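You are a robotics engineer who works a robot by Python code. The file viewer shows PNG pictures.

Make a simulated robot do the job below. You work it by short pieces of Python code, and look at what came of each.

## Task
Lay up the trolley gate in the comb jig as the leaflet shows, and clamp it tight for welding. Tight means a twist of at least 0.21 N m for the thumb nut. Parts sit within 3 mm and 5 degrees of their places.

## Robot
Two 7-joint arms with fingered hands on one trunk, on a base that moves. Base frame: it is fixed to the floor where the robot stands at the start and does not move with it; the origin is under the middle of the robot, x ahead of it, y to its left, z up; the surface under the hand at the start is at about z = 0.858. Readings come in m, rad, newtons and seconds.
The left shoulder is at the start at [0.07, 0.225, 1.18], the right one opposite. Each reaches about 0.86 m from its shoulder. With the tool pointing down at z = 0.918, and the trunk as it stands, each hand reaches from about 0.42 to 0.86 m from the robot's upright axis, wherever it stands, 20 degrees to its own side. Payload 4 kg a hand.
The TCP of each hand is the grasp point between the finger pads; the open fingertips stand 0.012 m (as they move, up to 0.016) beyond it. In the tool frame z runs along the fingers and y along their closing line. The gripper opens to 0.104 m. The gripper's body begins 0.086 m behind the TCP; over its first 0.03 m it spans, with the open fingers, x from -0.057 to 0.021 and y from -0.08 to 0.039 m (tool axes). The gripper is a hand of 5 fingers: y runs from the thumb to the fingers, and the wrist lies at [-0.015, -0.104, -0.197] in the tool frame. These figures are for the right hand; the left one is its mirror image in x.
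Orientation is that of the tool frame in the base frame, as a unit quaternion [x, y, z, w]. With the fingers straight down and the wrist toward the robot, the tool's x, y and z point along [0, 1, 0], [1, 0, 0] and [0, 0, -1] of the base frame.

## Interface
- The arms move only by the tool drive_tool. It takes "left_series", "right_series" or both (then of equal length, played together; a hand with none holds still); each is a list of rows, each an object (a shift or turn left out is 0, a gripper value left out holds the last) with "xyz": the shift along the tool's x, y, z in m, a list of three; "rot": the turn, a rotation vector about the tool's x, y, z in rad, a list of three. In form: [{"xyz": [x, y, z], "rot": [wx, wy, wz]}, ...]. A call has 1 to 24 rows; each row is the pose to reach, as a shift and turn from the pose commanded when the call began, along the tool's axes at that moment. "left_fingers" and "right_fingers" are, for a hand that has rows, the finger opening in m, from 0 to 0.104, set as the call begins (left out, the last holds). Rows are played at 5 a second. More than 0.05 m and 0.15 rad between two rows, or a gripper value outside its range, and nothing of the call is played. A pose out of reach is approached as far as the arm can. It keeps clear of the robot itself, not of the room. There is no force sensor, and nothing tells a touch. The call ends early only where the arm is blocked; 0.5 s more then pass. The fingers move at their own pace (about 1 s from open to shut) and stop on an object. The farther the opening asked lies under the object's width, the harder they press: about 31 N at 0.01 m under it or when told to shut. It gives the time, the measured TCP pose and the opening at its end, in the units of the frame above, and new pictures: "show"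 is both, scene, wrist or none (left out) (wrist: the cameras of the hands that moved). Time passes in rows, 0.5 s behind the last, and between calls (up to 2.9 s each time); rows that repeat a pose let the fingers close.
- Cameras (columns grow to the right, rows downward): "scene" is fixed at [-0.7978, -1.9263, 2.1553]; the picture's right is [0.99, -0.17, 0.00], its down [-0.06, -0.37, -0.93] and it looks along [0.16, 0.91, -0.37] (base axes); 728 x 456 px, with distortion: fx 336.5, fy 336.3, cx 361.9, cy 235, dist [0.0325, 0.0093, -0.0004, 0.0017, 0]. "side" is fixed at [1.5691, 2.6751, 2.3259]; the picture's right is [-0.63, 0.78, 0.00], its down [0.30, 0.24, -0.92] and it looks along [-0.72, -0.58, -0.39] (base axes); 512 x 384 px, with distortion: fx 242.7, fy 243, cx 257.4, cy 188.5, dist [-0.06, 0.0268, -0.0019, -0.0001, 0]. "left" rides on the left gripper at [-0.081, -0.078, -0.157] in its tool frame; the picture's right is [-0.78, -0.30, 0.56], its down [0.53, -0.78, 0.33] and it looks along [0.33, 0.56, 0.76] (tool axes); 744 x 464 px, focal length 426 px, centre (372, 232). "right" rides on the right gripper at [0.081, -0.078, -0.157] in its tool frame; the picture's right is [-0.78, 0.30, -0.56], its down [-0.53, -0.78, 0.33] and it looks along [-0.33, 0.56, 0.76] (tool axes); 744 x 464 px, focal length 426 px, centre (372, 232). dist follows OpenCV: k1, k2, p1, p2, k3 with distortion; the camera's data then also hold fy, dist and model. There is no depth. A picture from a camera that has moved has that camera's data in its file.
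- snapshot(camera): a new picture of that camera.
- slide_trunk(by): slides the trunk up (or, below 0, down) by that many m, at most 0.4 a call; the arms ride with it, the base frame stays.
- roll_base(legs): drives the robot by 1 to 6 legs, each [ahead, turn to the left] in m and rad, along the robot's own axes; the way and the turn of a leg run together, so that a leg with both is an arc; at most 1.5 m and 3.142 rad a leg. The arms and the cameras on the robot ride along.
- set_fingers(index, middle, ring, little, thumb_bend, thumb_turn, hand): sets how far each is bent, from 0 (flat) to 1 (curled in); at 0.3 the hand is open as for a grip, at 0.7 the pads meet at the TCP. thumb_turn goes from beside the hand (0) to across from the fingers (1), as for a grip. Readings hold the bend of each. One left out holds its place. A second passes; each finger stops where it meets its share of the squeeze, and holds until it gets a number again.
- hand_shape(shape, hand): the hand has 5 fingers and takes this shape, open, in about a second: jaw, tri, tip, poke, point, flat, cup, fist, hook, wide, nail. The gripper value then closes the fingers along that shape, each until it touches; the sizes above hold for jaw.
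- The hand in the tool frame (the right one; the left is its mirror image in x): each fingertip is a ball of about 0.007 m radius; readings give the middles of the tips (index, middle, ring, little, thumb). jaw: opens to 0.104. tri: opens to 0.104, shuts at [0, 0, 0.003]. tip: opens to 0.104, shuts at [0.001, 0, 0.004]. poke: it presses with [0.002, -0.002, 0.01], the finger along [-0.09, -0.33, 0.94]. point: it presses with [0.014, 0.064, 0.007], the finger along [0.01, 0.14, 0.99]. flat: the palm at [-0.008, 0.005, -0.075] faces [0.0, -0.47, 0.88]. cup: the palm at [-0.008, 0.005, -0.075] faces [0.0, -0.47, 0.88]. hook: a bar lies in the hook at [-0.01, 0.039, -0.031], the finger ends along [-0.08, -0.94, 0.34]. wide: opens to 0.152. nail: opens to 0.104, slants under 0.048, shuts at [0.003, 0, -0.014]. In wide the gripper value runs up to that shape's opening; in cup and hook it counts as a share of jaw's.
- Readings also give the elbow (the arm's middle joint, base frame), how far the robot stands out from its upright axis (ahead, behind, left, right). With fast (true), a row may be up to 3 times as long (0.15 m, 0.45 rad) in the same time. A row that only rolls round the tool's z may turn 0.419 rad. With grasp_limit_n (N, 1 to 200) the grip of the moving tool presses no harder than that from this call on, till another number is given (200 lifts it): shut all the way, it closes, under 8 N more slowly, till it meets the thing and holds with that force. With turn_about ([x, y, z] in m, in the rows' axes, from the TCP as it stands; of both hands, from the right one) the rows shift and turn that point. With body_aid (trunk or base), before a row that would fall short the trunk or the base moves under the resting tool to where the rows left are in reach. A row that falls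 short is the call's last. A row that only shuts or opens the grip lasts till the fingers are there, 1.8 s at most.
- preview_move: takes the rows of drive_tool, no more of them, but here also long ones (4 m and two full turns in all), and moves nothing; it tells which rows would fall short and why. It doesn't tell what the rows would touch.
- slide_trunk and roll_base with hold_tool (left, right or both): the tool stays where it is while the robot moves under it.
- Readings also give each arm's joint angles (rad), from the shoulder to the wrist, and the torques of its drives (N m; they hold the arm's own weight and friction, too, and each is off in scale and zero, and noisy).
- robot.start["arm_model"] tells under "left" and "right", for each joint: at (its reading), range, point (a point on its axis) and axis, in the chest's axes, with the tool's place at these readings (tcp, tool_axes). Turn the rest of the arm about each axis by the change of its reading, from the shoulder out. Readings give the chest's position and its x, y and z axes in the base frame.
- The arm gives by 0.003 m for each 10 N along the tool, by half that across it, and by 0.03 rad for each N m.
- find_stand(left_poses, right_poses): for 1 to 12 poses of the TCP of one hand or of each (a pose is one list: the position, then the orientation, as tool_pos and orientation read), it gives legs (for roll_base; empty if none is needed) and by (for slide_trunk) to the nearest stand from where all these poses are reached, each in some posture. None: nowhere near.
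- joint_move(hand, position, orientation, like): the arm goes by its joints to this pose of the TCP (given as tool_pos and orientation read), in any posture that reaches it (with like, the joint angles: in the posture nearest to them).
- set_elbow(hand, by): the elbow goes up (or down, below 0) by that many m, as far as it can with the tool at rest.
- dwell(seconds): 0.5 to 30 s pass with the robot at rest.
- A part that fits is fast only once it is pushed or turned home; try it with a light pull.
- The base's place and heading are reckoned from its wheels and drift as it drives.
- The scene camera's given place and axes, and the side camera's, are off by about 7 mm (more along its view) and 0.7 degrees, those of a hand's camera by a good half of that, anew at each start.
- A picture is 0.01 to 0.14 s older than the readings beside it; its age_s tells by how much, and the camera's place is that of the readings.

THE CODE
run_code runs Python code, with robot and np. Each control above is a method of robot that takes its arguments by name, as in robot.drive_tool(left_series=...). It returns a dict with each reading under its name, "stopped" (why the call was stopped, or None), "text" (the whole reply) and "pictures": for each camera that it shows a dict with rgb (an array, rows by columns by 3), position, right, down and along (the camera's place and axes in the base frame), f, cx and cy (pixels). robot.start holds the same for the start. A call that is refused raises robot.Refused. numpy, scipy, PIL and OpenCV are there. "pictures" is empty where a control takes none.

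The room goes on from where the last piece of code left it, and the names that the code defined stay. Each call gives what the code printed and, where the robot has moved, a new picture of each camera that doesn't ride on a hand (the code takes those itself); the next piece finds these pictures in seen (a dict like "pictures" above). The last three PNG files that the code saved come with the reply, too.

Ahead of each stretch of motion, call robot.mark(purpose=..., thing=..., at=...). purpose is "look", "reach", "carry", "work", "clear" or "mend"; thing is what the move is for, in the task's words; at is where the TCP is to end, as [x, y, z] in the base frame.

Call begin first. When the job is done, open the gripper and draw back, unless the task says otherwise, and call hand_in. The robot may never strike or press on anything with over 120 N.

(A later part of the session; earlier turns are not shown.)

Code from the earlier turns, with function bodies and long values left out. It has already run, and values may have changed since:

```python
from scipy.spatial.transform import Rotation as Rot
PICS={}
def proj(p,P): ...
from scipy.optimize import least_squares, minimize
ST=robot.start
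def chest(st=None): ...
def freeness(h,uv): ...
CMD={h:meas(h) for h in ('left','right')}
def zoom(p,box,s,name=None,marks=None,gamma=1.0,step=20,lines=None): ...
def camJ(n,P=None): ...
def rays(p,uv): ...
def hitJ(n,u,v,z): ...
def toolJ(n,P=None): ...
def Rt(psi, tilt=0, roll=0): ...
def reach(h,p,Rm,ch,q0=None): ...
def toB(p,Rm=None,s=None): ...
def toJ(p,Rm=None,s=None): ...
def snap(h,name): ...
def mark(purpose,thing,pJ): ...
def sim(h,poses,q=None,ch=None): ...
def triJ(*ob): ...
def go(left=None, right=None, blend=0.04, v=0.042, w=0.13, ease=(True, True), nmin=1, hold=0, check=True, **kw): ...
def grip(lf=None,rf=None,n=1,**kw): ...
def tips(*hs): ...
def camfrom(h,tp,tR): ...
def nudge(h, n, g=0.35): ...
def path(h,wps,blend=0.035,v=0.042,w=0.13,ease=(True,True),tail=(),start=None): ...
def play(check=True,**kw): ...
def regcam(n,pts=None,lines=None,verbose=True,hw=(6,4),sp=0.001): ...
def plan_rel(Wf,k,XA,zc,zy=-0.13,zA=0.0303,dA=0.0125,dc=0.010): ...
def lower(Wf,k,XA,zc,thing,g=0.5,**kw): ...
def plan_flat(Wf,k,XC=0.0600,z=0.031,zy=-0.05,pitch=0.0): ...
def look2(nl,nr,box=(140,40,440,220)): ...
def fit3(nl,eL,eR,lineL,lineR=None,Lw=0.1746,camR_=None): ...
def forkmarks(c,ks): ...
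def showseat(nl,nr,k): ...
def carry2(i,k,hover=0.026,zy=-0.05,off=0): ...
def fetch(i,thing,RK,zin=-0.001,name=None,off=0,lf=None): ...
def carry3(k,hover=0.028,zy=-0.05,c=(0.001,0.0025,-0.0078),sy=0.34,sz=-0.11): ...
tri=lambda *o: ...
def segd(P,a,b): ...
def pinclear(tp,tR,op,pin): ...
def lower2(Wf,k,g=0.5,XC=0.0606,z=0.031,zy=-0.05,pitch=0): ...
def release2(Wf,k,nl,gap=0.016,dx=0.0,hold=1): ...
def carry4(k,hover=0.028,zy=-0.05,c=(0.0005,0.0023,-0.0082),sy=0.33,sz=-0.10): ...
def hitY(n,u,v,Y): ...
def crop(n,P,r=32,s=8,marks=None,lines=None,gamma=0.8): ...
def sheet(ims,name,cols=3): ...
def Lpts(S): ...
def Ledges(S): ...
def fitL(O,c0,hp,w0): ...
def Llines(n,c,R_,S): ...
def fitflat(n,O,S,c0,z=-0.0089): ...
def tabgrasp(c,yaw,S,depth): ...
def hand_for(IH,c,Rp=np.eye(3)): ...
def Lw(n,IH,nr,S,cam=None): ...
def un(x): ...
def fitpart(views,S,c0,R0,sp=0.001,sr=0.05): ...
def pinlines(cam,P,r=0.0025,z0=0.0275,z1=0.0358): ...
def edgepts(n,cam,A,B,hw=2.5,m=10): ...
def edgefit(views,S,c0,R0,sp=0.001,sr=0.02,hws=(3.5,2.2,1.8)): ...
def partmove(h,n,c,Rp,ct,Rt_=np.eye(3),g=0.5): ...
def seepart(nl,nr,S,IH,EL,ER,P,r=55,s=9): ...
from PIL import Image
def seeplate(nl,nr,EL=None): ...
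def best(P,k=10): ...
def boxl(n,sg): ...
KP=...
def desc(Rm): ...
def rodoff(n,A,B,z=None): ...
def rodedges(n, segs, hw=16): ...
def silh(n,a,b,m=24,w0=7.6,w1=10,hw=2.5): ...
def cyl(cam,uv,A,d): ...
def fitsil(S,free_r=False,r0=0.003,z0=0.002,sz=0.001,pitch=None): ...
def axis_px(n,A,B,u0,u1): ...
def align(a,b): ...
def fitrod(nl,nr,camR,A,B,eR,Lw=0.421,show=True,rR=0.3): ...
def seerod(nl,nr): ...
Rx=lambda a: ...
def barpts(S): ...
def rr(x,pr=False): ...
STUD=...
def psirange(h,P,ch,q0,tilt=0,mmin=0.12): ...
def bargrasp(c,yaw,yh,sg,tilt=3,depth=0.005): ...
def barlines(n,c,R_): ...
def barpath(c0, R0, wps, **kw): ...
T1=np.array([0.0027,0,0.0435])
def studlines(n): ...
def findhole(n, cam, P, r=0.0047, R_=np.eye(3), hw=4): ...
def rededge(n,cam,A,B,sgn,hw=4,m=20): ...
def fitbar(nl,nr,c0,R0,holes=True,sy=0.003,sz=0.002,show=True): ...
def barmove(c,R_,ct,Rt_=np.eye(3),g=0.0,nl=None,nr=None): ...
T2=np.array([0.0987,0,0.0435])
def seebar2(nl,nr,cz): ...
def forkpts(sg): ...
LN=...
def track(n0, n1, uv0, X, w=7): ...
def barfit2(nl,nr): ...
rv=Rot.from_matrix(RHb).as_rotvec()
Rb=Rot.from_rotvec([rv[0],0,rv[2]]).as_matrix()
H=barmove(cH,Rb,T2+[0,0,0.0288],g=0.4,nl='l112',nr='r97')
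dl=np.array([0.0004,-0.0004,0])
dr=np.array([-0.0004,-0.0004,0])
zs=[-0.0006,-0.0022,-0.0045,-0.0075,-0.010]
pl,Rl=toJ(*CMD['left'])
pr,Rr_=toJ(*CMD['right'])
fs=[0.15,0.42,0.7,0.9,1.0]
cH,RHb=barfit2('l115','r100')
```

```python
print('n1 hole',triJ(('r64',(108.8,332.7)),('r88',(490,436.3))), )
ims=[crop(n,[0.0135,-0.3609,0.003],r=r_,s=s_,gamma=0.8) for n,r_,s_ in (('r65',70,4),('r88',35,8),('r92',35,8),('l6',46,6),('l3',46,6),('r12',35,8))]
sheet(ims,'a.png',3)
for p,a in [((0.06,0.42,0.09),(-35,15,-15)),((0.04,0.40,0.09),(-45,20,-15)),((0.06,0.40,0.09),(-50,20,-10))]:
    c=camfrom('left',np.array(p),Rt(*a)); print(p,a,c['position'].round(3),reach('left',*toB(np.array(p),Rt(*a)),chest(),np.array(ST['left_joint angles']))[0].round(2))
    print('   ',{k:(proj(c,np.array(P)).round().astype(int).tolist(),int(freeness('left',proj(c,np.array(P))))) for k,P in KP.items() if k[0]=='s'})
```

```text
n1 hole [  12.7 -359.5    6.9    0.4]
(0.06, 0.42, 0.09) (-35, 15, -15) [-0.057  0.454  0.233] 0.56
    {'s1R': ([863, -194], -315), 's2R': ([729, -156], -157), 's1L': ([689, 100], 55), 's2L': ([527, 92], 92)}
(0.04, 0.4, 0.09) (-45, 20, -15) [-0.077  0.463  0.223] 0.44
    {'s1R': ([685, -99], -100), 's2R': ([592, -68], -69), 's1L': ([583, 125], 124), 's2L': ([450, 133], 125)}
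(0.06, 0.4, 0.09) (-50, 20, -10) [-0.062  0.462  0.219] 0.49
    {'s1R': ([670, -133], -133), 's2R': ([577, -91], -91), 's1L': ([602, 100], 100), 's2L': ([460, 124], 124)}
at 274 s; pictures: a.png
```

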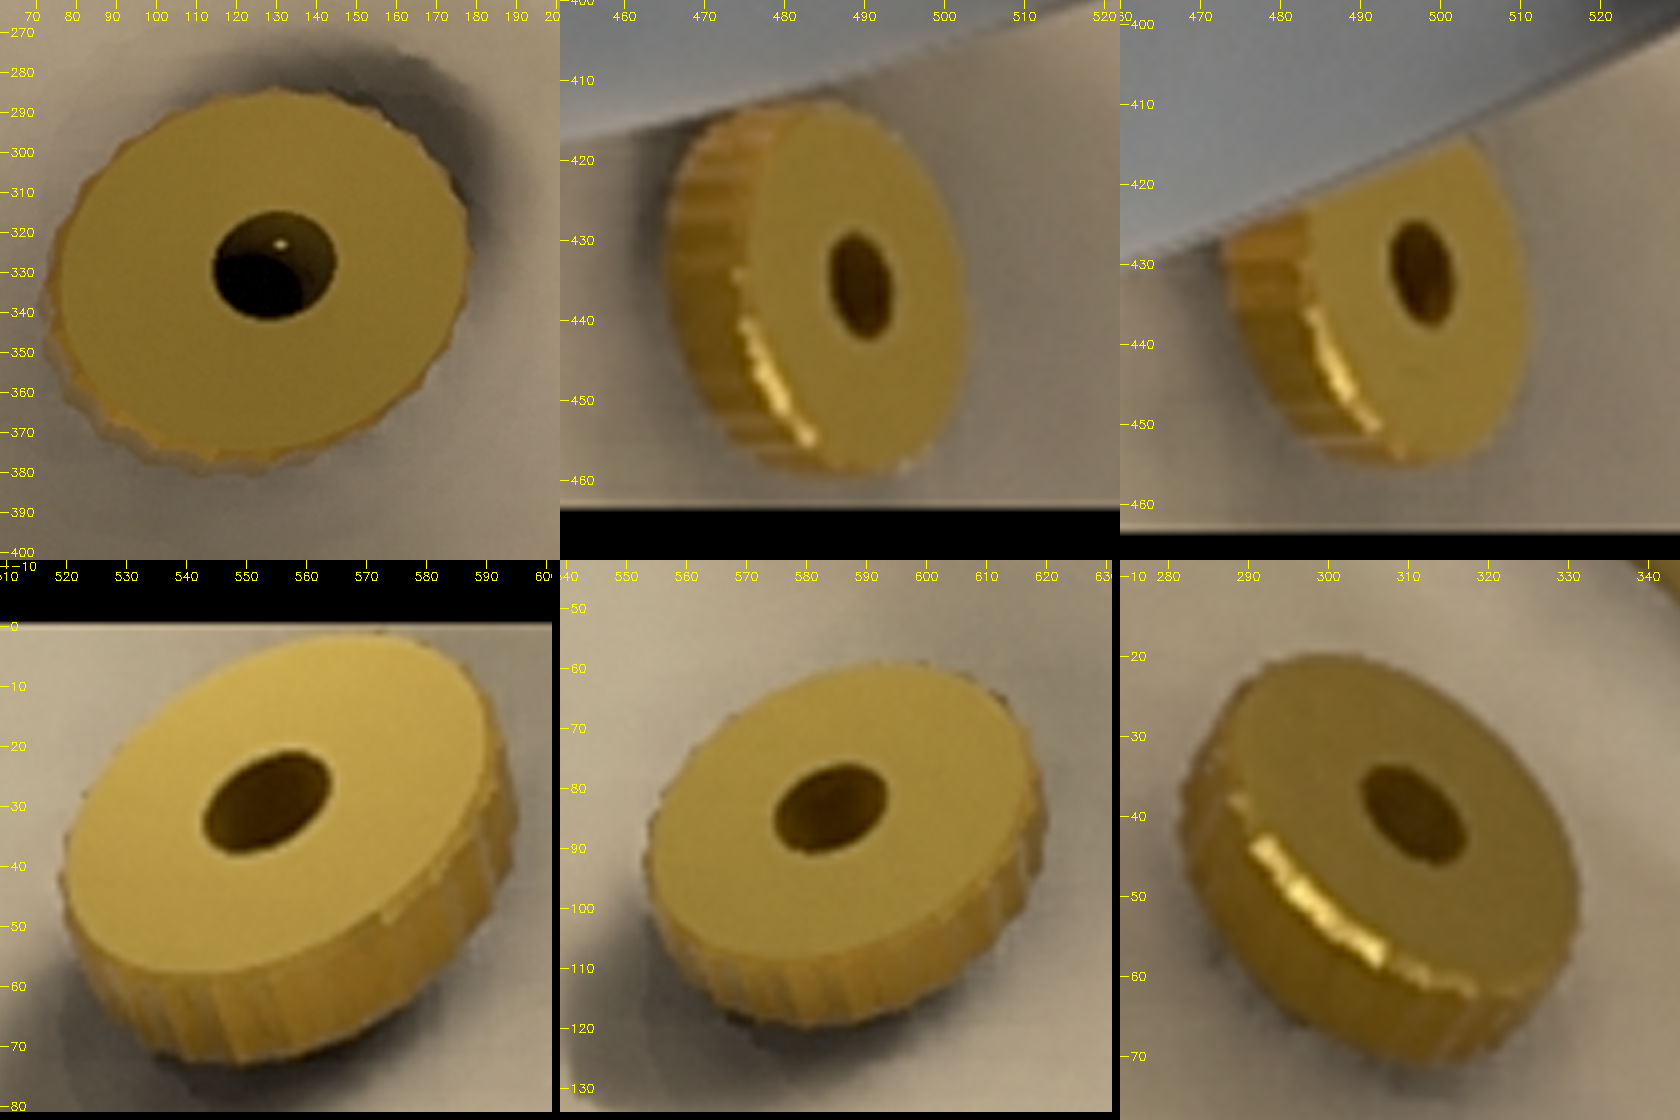

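```python
print(triJ(('r65',(129.5,328.3)),('r88',(489.6,435.7)),('r92',(497.7,431)),('l6',(553.5,29.5)),('l3',(584,83.5)),('r12',(310.7,39.8))))
N1=np.array([0.0132,-0.3602,0.0068])
a=np.linspace(0,2*np.pi,49)
def ring(cam,c,r,R_=np.eye(3)): return proj(cam,c+np.c_[r*np.cos(a),r*np.sin(a),0*a]@R_.T)
ims=[]
for n,uv,r_,s_ in (('r65',(129.5,328.3),70,4),('r88',(489.6,435.7),35,8),('l3',(584,83.5),46,6)):
    cam=camJ(n); c=hitJ(n,*uv,0.0068); print(c)
    ims.append(crop(n,c,r=r_,s=s_,gamma=0.8,lines=[ring(cam,c,0.0042),ring(cam,c,0.015),(ring(cam,c-[0,0,0.011],0.015),(255,0,255))]))
sheet(ims,'a.png',3)
```

```text
[  13.4 -360.4    6.1    0.8]
[ 0.0133 -0.3598  0.0068]
[ 0.0125 -0.3591  0.0068]
[ 0.0136 -0.3608  0.0068]
at 274 s; pictures: a.png
```

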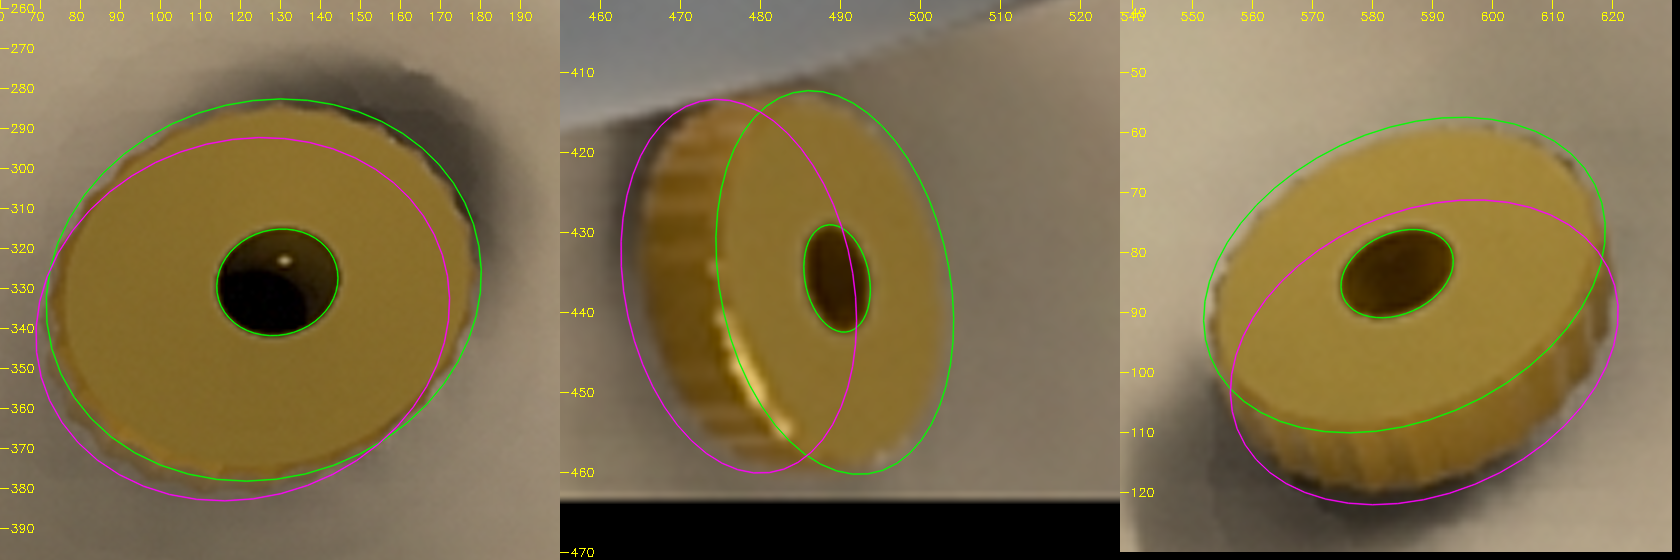

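```python
pl,Rl=toJ(*CMD['left']); pr,Rr_=toJ(*CMD['right'])
mark('clear','clamp bar',pr+[0,0,0.03])
zs=(0.0,0.001,0.008,0.028)
play(left=[toB(pl+[0.0008,0,z],Rl) for z in zs],right=[toB(pr+[0.0008,0,z],Rr_) for z in zs],lf=0.027,rf=0.027)
snap('left','l116'); snap('right','r101')
N1=np.array([0.0134,-0.3604,0.0061]); NIH=np.array([0,-0.001,-0.0015])   # nut top centre in the tool
def nutpose(P,psi,ih=None):
    R_=Rt(psi); return np.asarray(P)-R_@(NIH if ih is None else ih),R_
g,RG=nutpose(N1,45); print(g)
mark('reach','thumb nut',g)
Rp=path('right',[(pr+[0,0,0.055],Rr_),(np.array([0.03,-0.33,0.085]),Rt(35)),(g+[0,0,0.024],RG)],blend=0.03)
Lp=path('left',[(pl+[0,0,0.058],Rl),(np.array([0.04,0.40,0.095]),Rt(-45,20,-15))],blend=0.03)
play(left=Lp,right=Rp,rf=0.042,lf=0.042)
snap('left','l117'); snap('right','r102'); regcam('l116',lines=LN); regcam('r101',lines=LN)
sheet([zoom(PICS[n],b,4,None,lines=barlines(n,T2,np.eye(3))+studlines(n),step=20,gamma=0.8) for n,b in (('l116',(300,260,500,440)),('r101',(250,260,450,440)))],'b.png',2)
cam=camJ('r102'); zoom(PICS['r102'],(250,230,450,420),5,'a.png',lines=[ring(cam,N1,0.0042),ring(cam,N1,0.014)],step=10,gamma=0.8)
Image.fromarray(PICS['l117']['rgb']).resize((1488,928),Image.LANCZOS).save('c.png')
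```

```text
left t 276.6 pos [0.7843 0.2287 0.9376] err mm [-0.4  1.7  1.9] rot err [-0.005  0.003  0.003] gap 0.0279 q [1.114, 0.674, -1.339, 1.7, 0.59, -1.171, 1.108] stopped None
right t 276.6 pos [ 0.6884 -0.1315  0.9391] err mm [-1.5  1.3  1. ] rot err [-0.005  0.003  0.001] gap 0.0247 q [0.883, 0.794, -1.028, 1.761, 0.564, -1.201, 0.911] stopped None
[ 0.0141 -0.3597  0.0046]
left t 278.9 pos [0.7826 0.451  0.9645] err mm [0.  1.4 3. ] rot err [ 0.001 -0.006  0.005] gap 0.0414 q [0.892, 1.136, -1.04, 1.22, 2.391, -1.011, -1.155] stopped None
right t 278.9 pos [ 0.5594 -0.2799  0.8954] err mm [-2.1 -2.3  0.3] rot err [-0.006 -0.003 -0.001] gap 0.0387 q [0.703, 1.257, -0.97, 1.559, 1.742, -0.791, -0.717] stopped None
l116 corr [-0.2 -0.4 -0.6  0.2  0.4  0.1] lines [(11, 2.6), (5, -0.2), (5, -1.5), (14, -0.2), (8, -0.4)] pts []
r101 corr [ 1.3 -0.7 -1.8  0.6 -0.5 -0.3] lines [(11, -0.8), (5, -0.4), (5, -0.7), (12, -0.6), (8, 0.3)] pts []
at 279 s; pictures: scene, side, b.png, a.png, c.png
```

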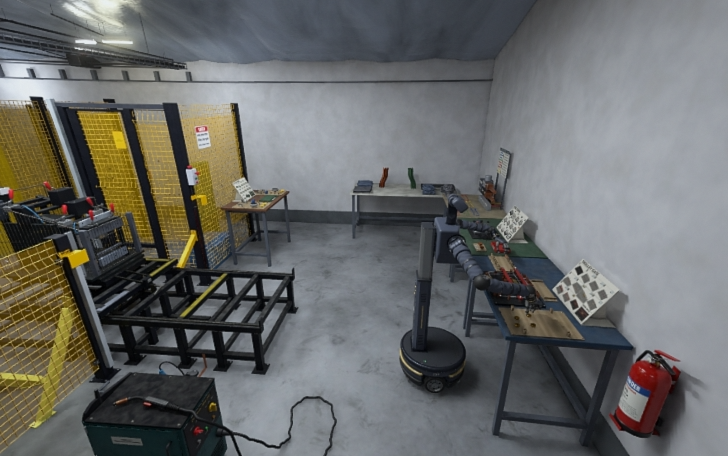

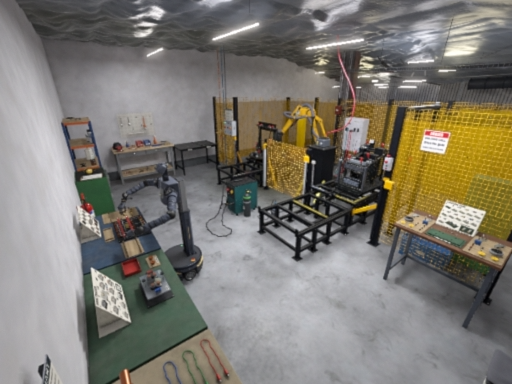

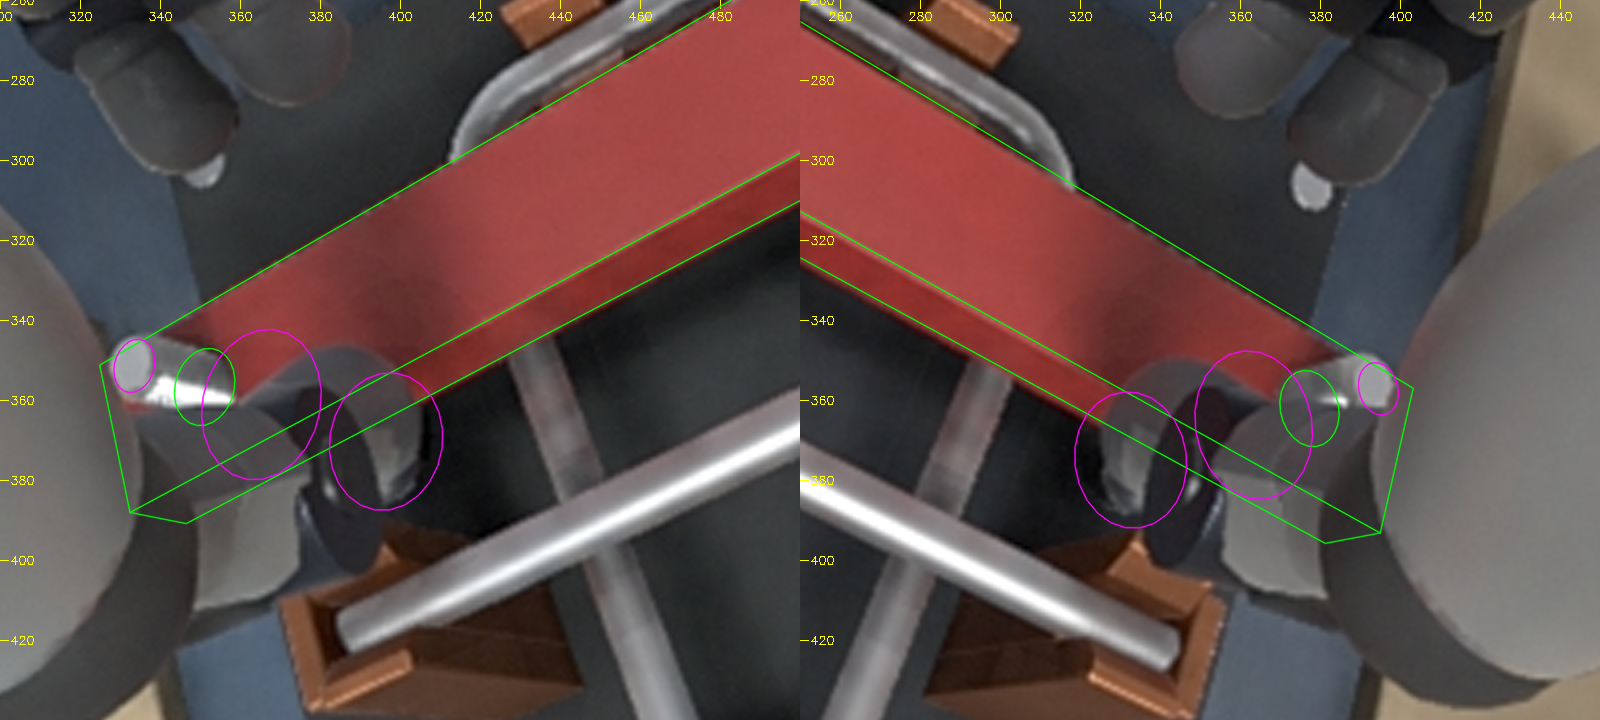

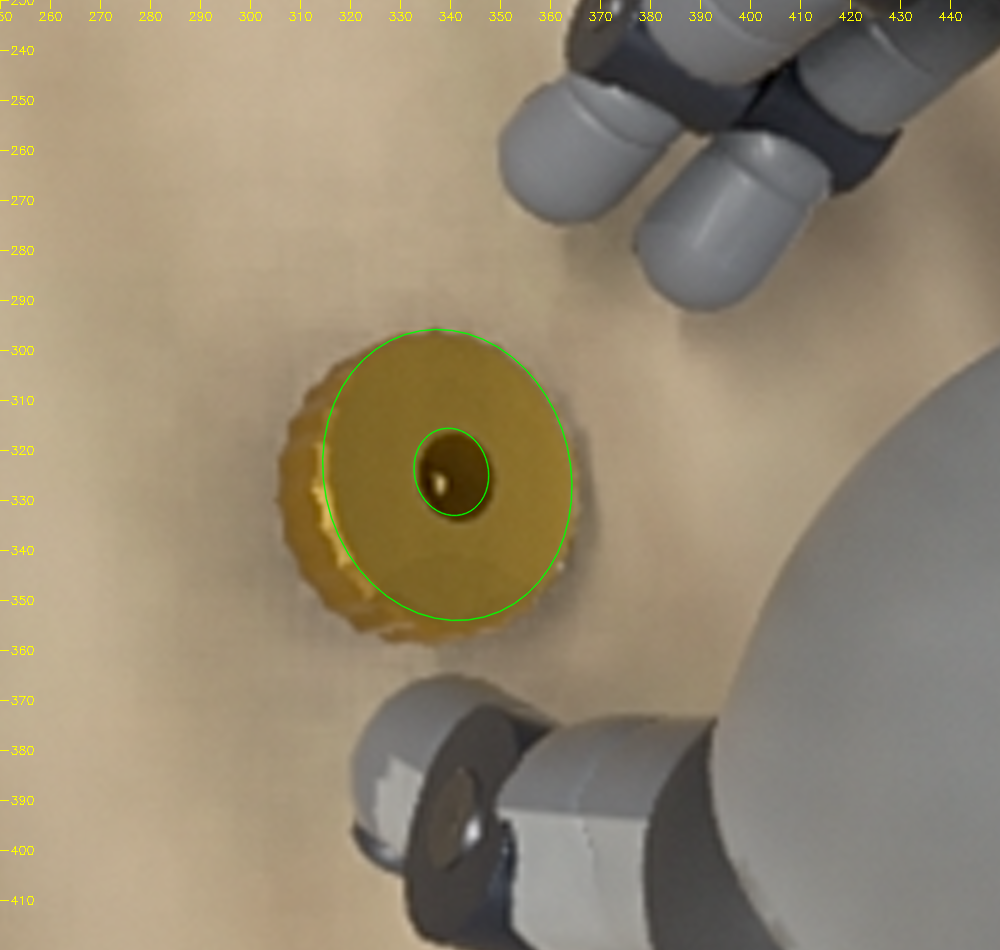

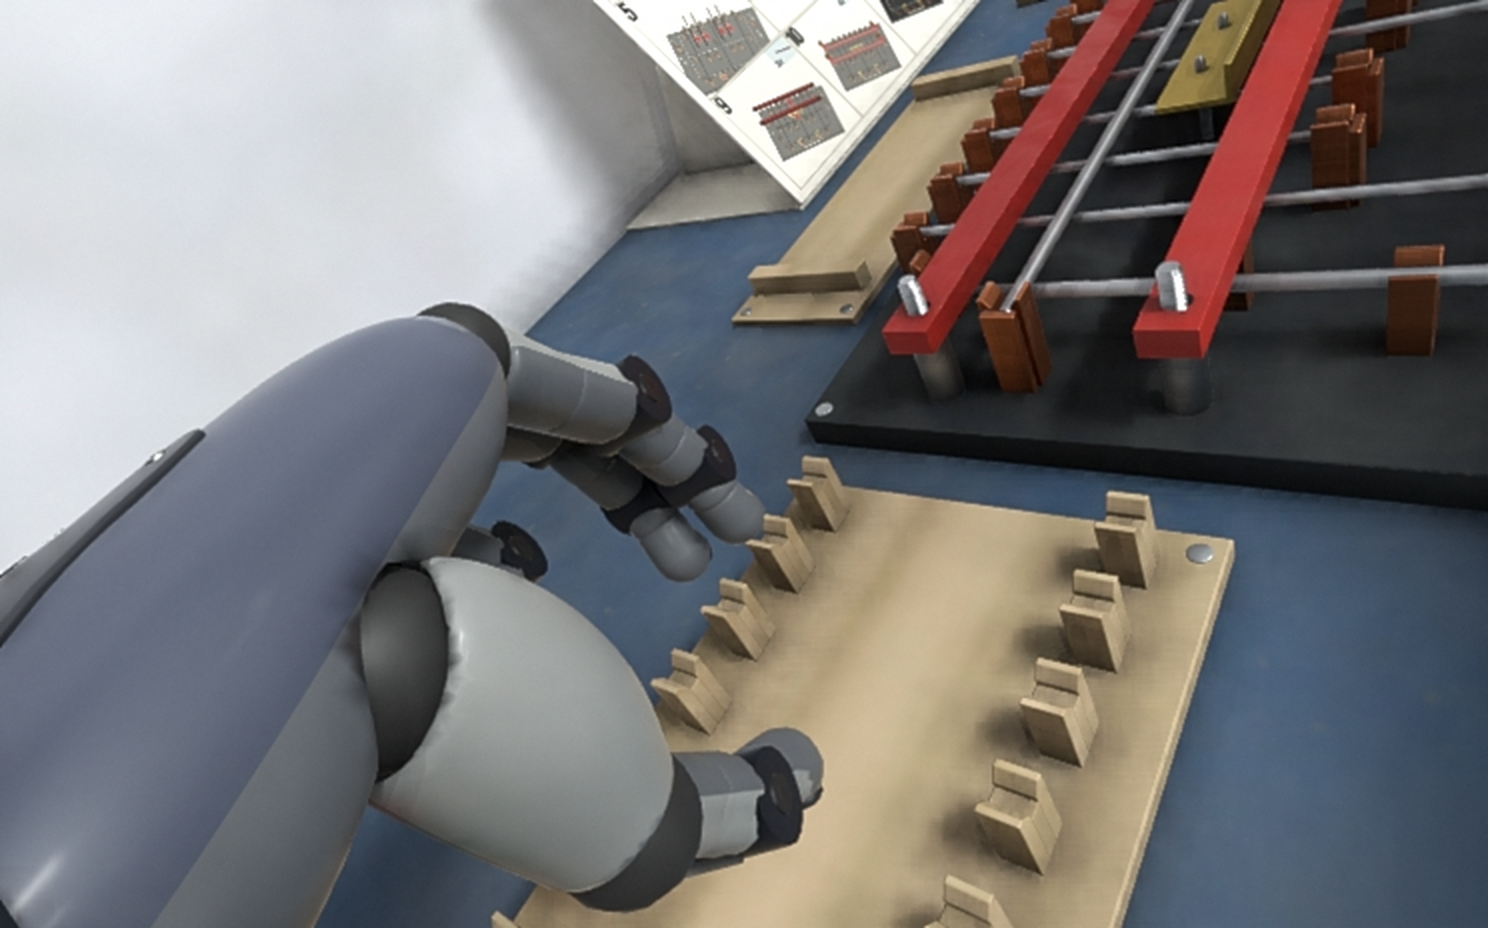

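```python
def nutfit(n,P,cam=None,R_=np.eye(3),hw=6,verbose=True,r=0.0042):
    cam=cam or camJ(n); P=np.array(P,float); nz=R_[:,2]
    for hw_ in (hw,3,2):
        uv=findhole(n,cam,P,r=r,R_=R_,hw=hw_)
        d=np.array([rays(cam,u) for u in uv]); t=((P-cam['position'])@nz)/(d@nz); Q=(cam['position']+d*t[:,None]-P)@R_
        s=least_squares(lambda x:np.r_[(np.linalg.norm(Q[:,:2]-x[:2],axis=1)-x[2])/0.0001,(x[2]-r)/0.0003],[0,0,r],x_scale=0.001,loss='soft_l1'); P=P+R_@[s.x[0],s.x[1],0]
    if verbose: print(n,'nut top',(P*1000).round(1),'r',round(s.x[2]*1000,2),'n',len(uv),'cost',round(s.cost,1))
    return P
def nutlines(cam,P,R_=np.eye(3)): return [ring(cam,P,0.0042,R_),ring(cam,P,0.014,R_),(ring(cam,P-R_[:,2]*0.010,0.0143,R_),(255,0,255))]
P1=nutfit('r102',N1)
g,RG=nutpose(P1,45); nudge('right','r102',0.5)
go(right=[(g,RG)],v=0.009,nmin=3)
snap('right','r103'); P=nutfit('r103',P1); tp,tR=toolJ('r103'); print('in hand',tR.T@(P-tp)*1000)
grip(rf=0.0,grasp_limit_n=15)
snap('right','r104'); P=nutfit('r104',P); tp,tR=toolJ('r104'); print('in hand',tR.T@(P-tp)*1000); tips('right')
zoom(PICS['r104'],(280,230,450,400),5,'a.png',lines=nutlines(camJ('r104'),P),step=10,gamma=0.8)
```

```text
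r102 nut top [  13.8 -361.1    6.1] r 4.27 n 24 cost 1.8
right t 280.1 pos [ 0.5629 -0.2792  0.8704] err mm [ 1.2 -0.8 -0.7] rot err [0.002 0.003 0.001] gap 0.0387 q [0.677, 1.213, -0.976, 1.501, 1.747, -0.77, -0.759] stopped None
r103 nut top [  13.9 -361.3    6.1] r 4.32 n 24 cost 3.7
in hand [ 1.205  -2.2913 -1.8826]
right t 281.0 pos [ 0.5629 -0.2793  0.8709] err mm [ 1.2 -0.9 -0.2] rot err [-0.002  0.001 -0.001] gap 0.0188 q [0.677, 1.213, -0.976, 1.503, 1.747, -0.77, -0.757] stopped None
r104 nut top [  15.  -360.4    6.1] r 4.3 n 24 cost 3.2
in hand [ 1.1966 -0.8137 -1.3686]
right 0.0188 [[9.2, 19.2, 5.0], [-8.9, 16.9, 4.5], [0.4, -21.1, 3.4]] [0.6, 0.62, 0.95, 0.96, 0.62, 1.0]
at 281 s; pictures: scene, side, a.png
```

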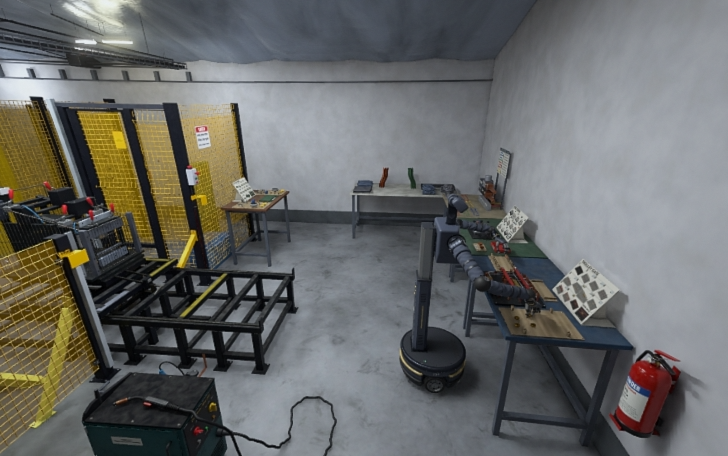

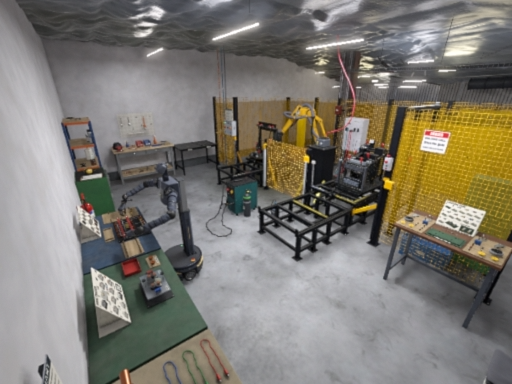

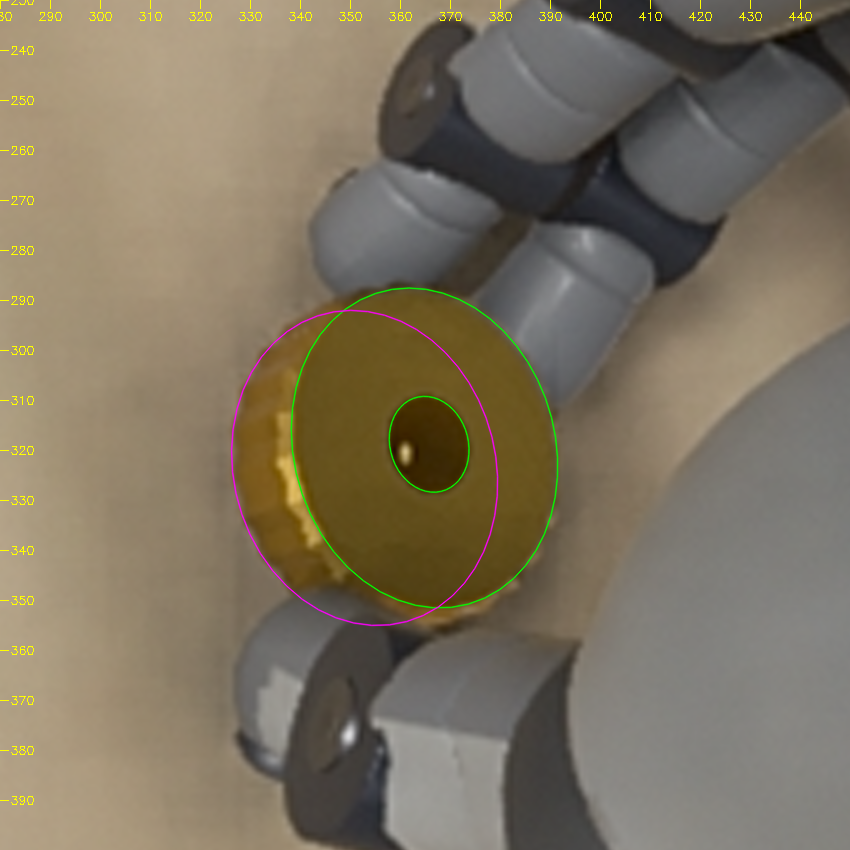

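```python
ih=tR.T@(P-tp); ih[2]=-0.0015
S_=np.r_[STUD['FR'],0.0725]
ph,Rh=nutpose(S_+[0,0,0.008],130,ih)
p0,R0=toJ(*CMD['right'])
mark('carry','thumb nut',nutpose(S_,130,ih)[0])
Rp=path('right',[(p0+[0,0,0.075],Rt(70)),(ph+[0.002,-0.03,0.014],Rt(120)),(ph,Rh)],blend=0.03,w=0.14)
print(len(Rp),sim('right',Rp)); play(right=Rp)
snap('right','r105')
LN2=[(a_,b_,w_) for a_,b_,w_ in LN]
cam=regcam('r105',lines=LN2); tp,tR=toolJ('r105'); P=nutfit('r105',tp+tR@ih); print('in hand',tR.T@(P-tp)*1000)
zoom(PICS['r105'],(0,0,744,464),2,'b.png',lines=barlines('r105',T1,np.eye(3))+barlines('r105',T2,np.eye(3))+studlines('r105'),step=50)
zoom(PICS['r105'],(270,250,420,400),6,'a.png',lines=nutlines(cam,P)+barlines('r105',T1,np.eye(3)),step=10,gamma=0.7)
```

```text
12 (array([1.02, 1.02, 0.86, 0.74, 0.65, 0.57, 0.5 , 0.44, 0.38, 0.34, 0.32, 0.33]), array([ 1.14,  0.76, -1.2 ,  1.27,  1.89, -1.68, -1.76]))
right t 283.9 pos [ 0.5879 -0.1336  0.9478] err mm [-0.6  0.3  2.3] rot err [-0.003  0.003  0.006] gap 0.0166 q [1.07, 0.742, -1.058, 1.285, 1.813, -1.749, -1.731] stopped None
r105 corr [-0.6  0.9 -0.2 -0.9 -0.3  1.2] lines [(21, 0.2), (10, -0.3), (7, 0.1), (6, -0.7), (7, -0.1)] pts []
r105 nut top [   0.3 -214.1   82.6] r 4.32 n 24 cost 4.1
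in hand [ 1.5484  0.1465 -1.4993]
at 284 s; pictures: scene, side, b.png, a.png
```

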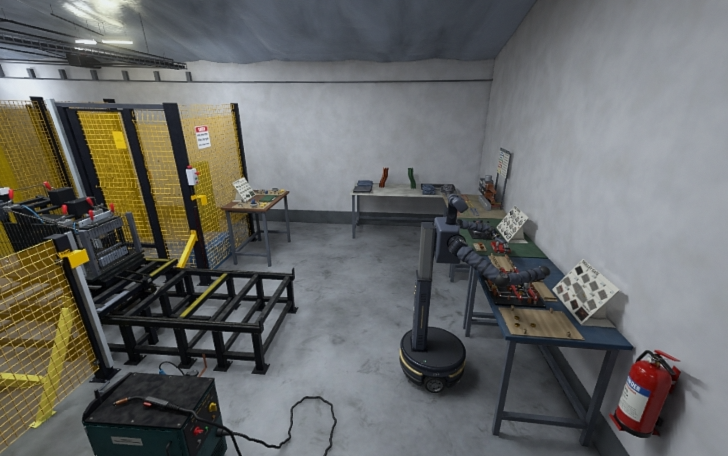

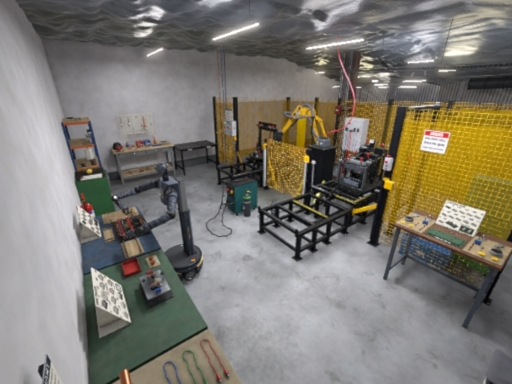

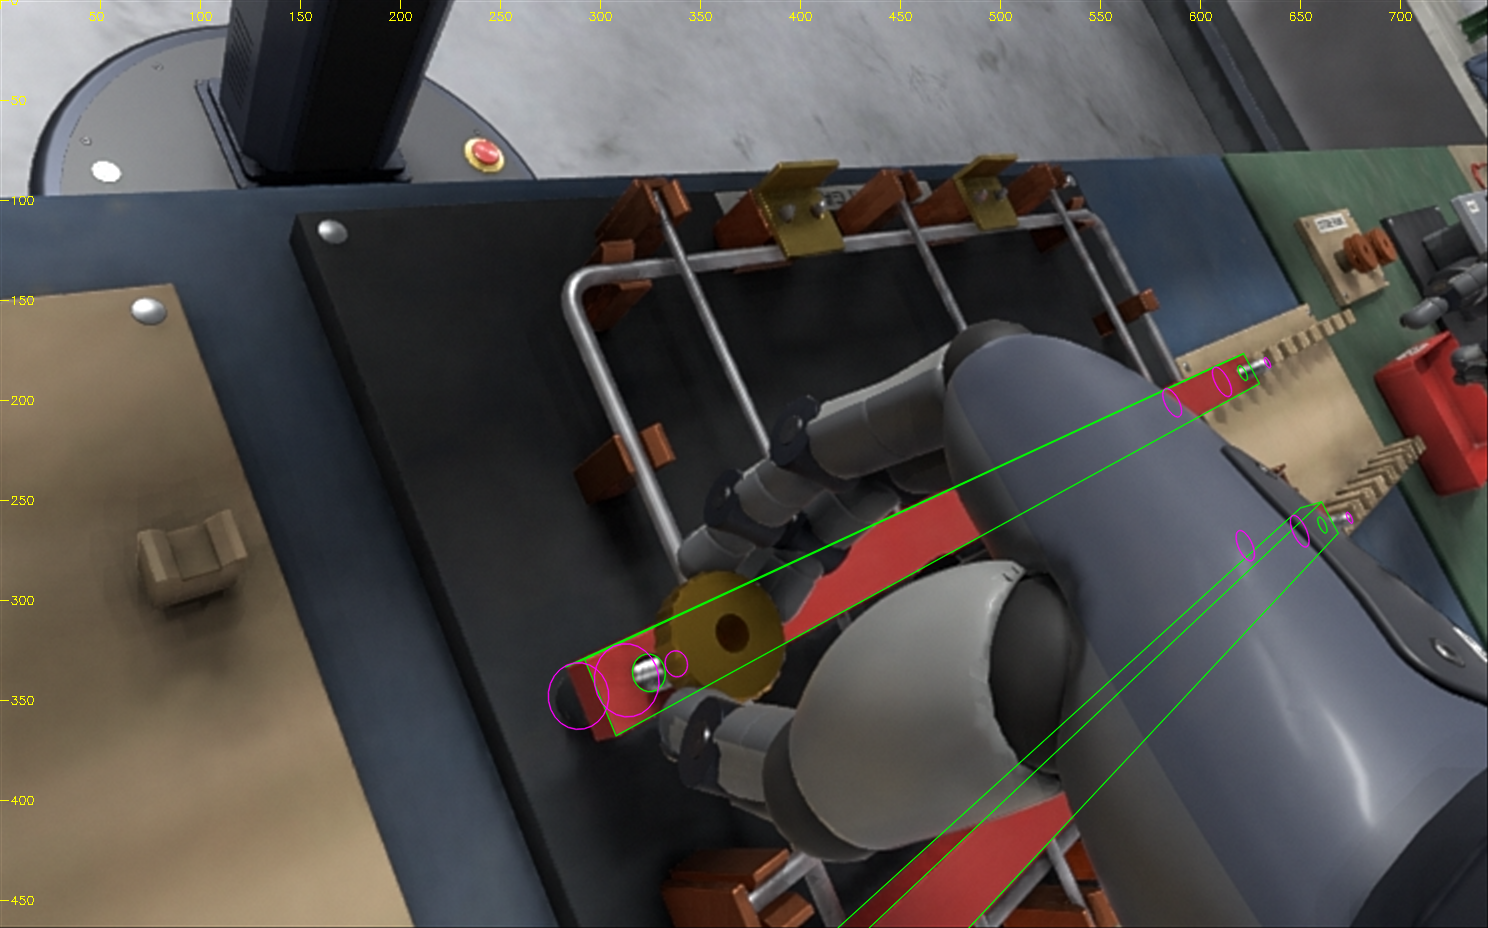

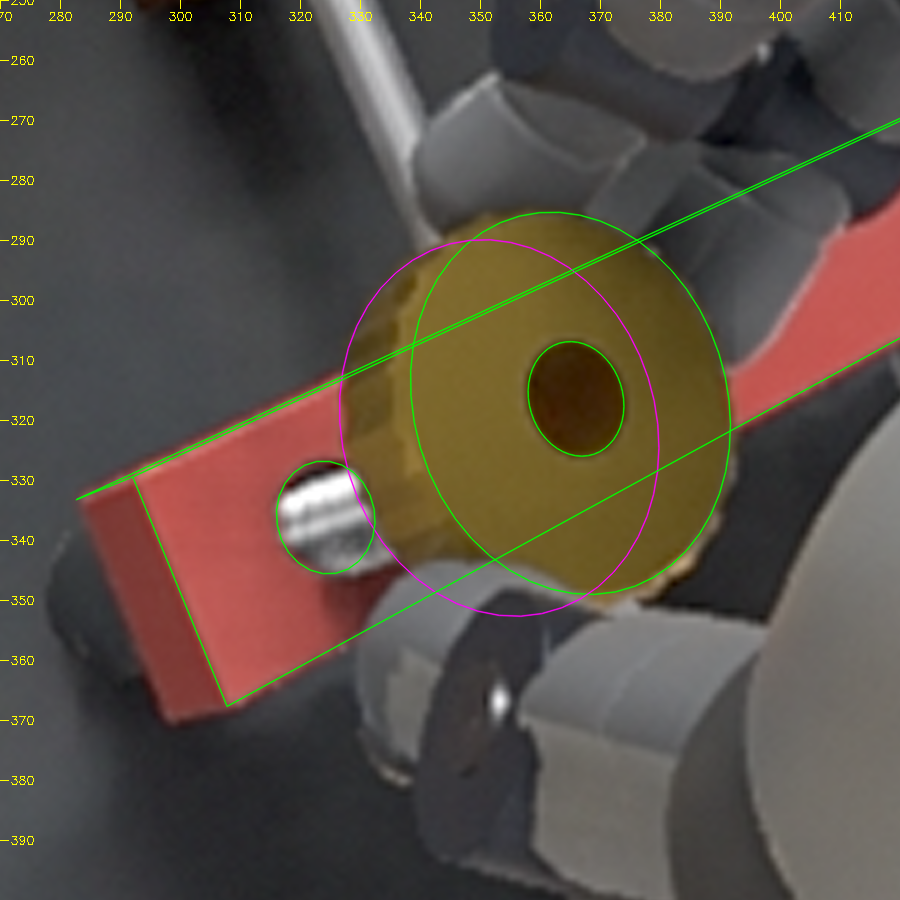

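```python
tips('right')
sheet([zoom(PICS[n],(315,260,415,380),8,None,step=10,gamma=0.6) for n in ('r104','r105')],'a.png',2)
```

```text
right 0.0166 [[10.7, 16.8, 5.1], [-9.1, 17.1, 3.5], [-0.4, -19.3, 3.3]] [0.61, 0.62, 1.0, 1.0, 0.63, 1.0]
at 284 s; pictures: a.png
```

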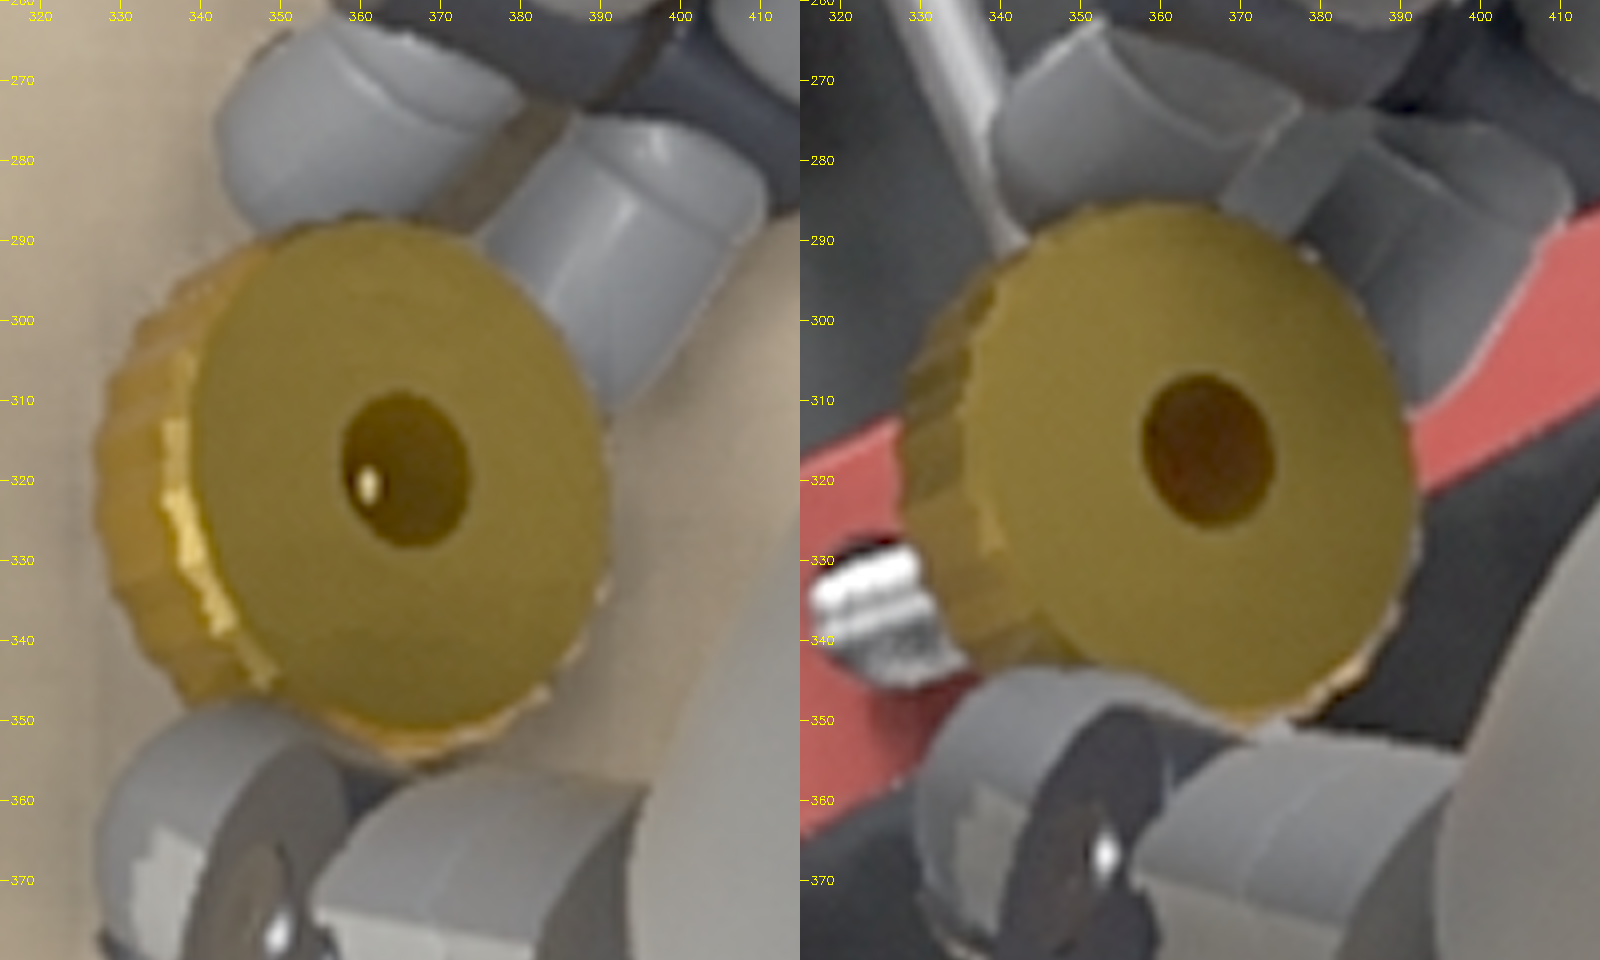

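```python
ih=tR.T@(P-tp)
def nutmove(h,n,P,Pt,g=0.4):
    tp,tR=toolJ(n); p,Rm=toJ(*CMD[h]); print('cmd-meas',((p-tp)*1000).round(1)); return tp+(Pt-P)+(p-tp)*(1-g),Rm
def seenut(h,n,ih,stud,show=True,pts=None):
    snap(h,n); cam=regcam(n,lines=LN2,pts=pts); tp,tR=toolJ(n); P=nutfit(n,tp+tR@ih,hw=4); print('off stud',((P-np.r_[STUD[stud],0.0725])*1000).round(1),'in hand',(tR.T@(P-tp)*1000).round(1))
    T=T1 if stud[0]=='F' else T2; b=(270,250,420,400) if h=='right' else (324,250,474,400)
    if show: zoom(PICS[n],b,6,'a.png',lines=nutlines(cam,P)[:1]+barlines(n,T,np.eye(3))+[(ring(cam,np.r_[STUD[stud],z],0.004),(255,0,255)) for z in (0.0435,0.0575)],step=10,gamma=0.7)
    return P
go(right=[nutmove('right','r105',P,S_+[0,0,0.002],g=0.3)],v=0.004,nmin=2)
P=seenut('right','r106',ih,'FR')
```

```text
cmd-meas [ 1.5 -0.6 -2.1]
right t 284.8 pos [ 0.5899 -0.1348  0.9368] err mm [-0.2  0.5 -1.2] rot err [-0.003  0.005  0.004] gap 0.0167 q [1.061, 0.728, -1.061, 1.255, 1.801, -1.742, -1.752] stopped None
r106 corr [-0.3  0.9  0.2  0.1 -0.1  0.8] lines [(21, 0.3), (9, -0.3), (9, 0.1), (6, -0.7), (8, 0.1)] pts []
r106 nut top [   3.  -215.1   72.9] r 4.33 n 24 cost 6.1
off stud [0.3 0.1 0.4] in hand [ 2.  -0.2 -1.5]
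at 285 s; pictures: scene, side, a.png
```

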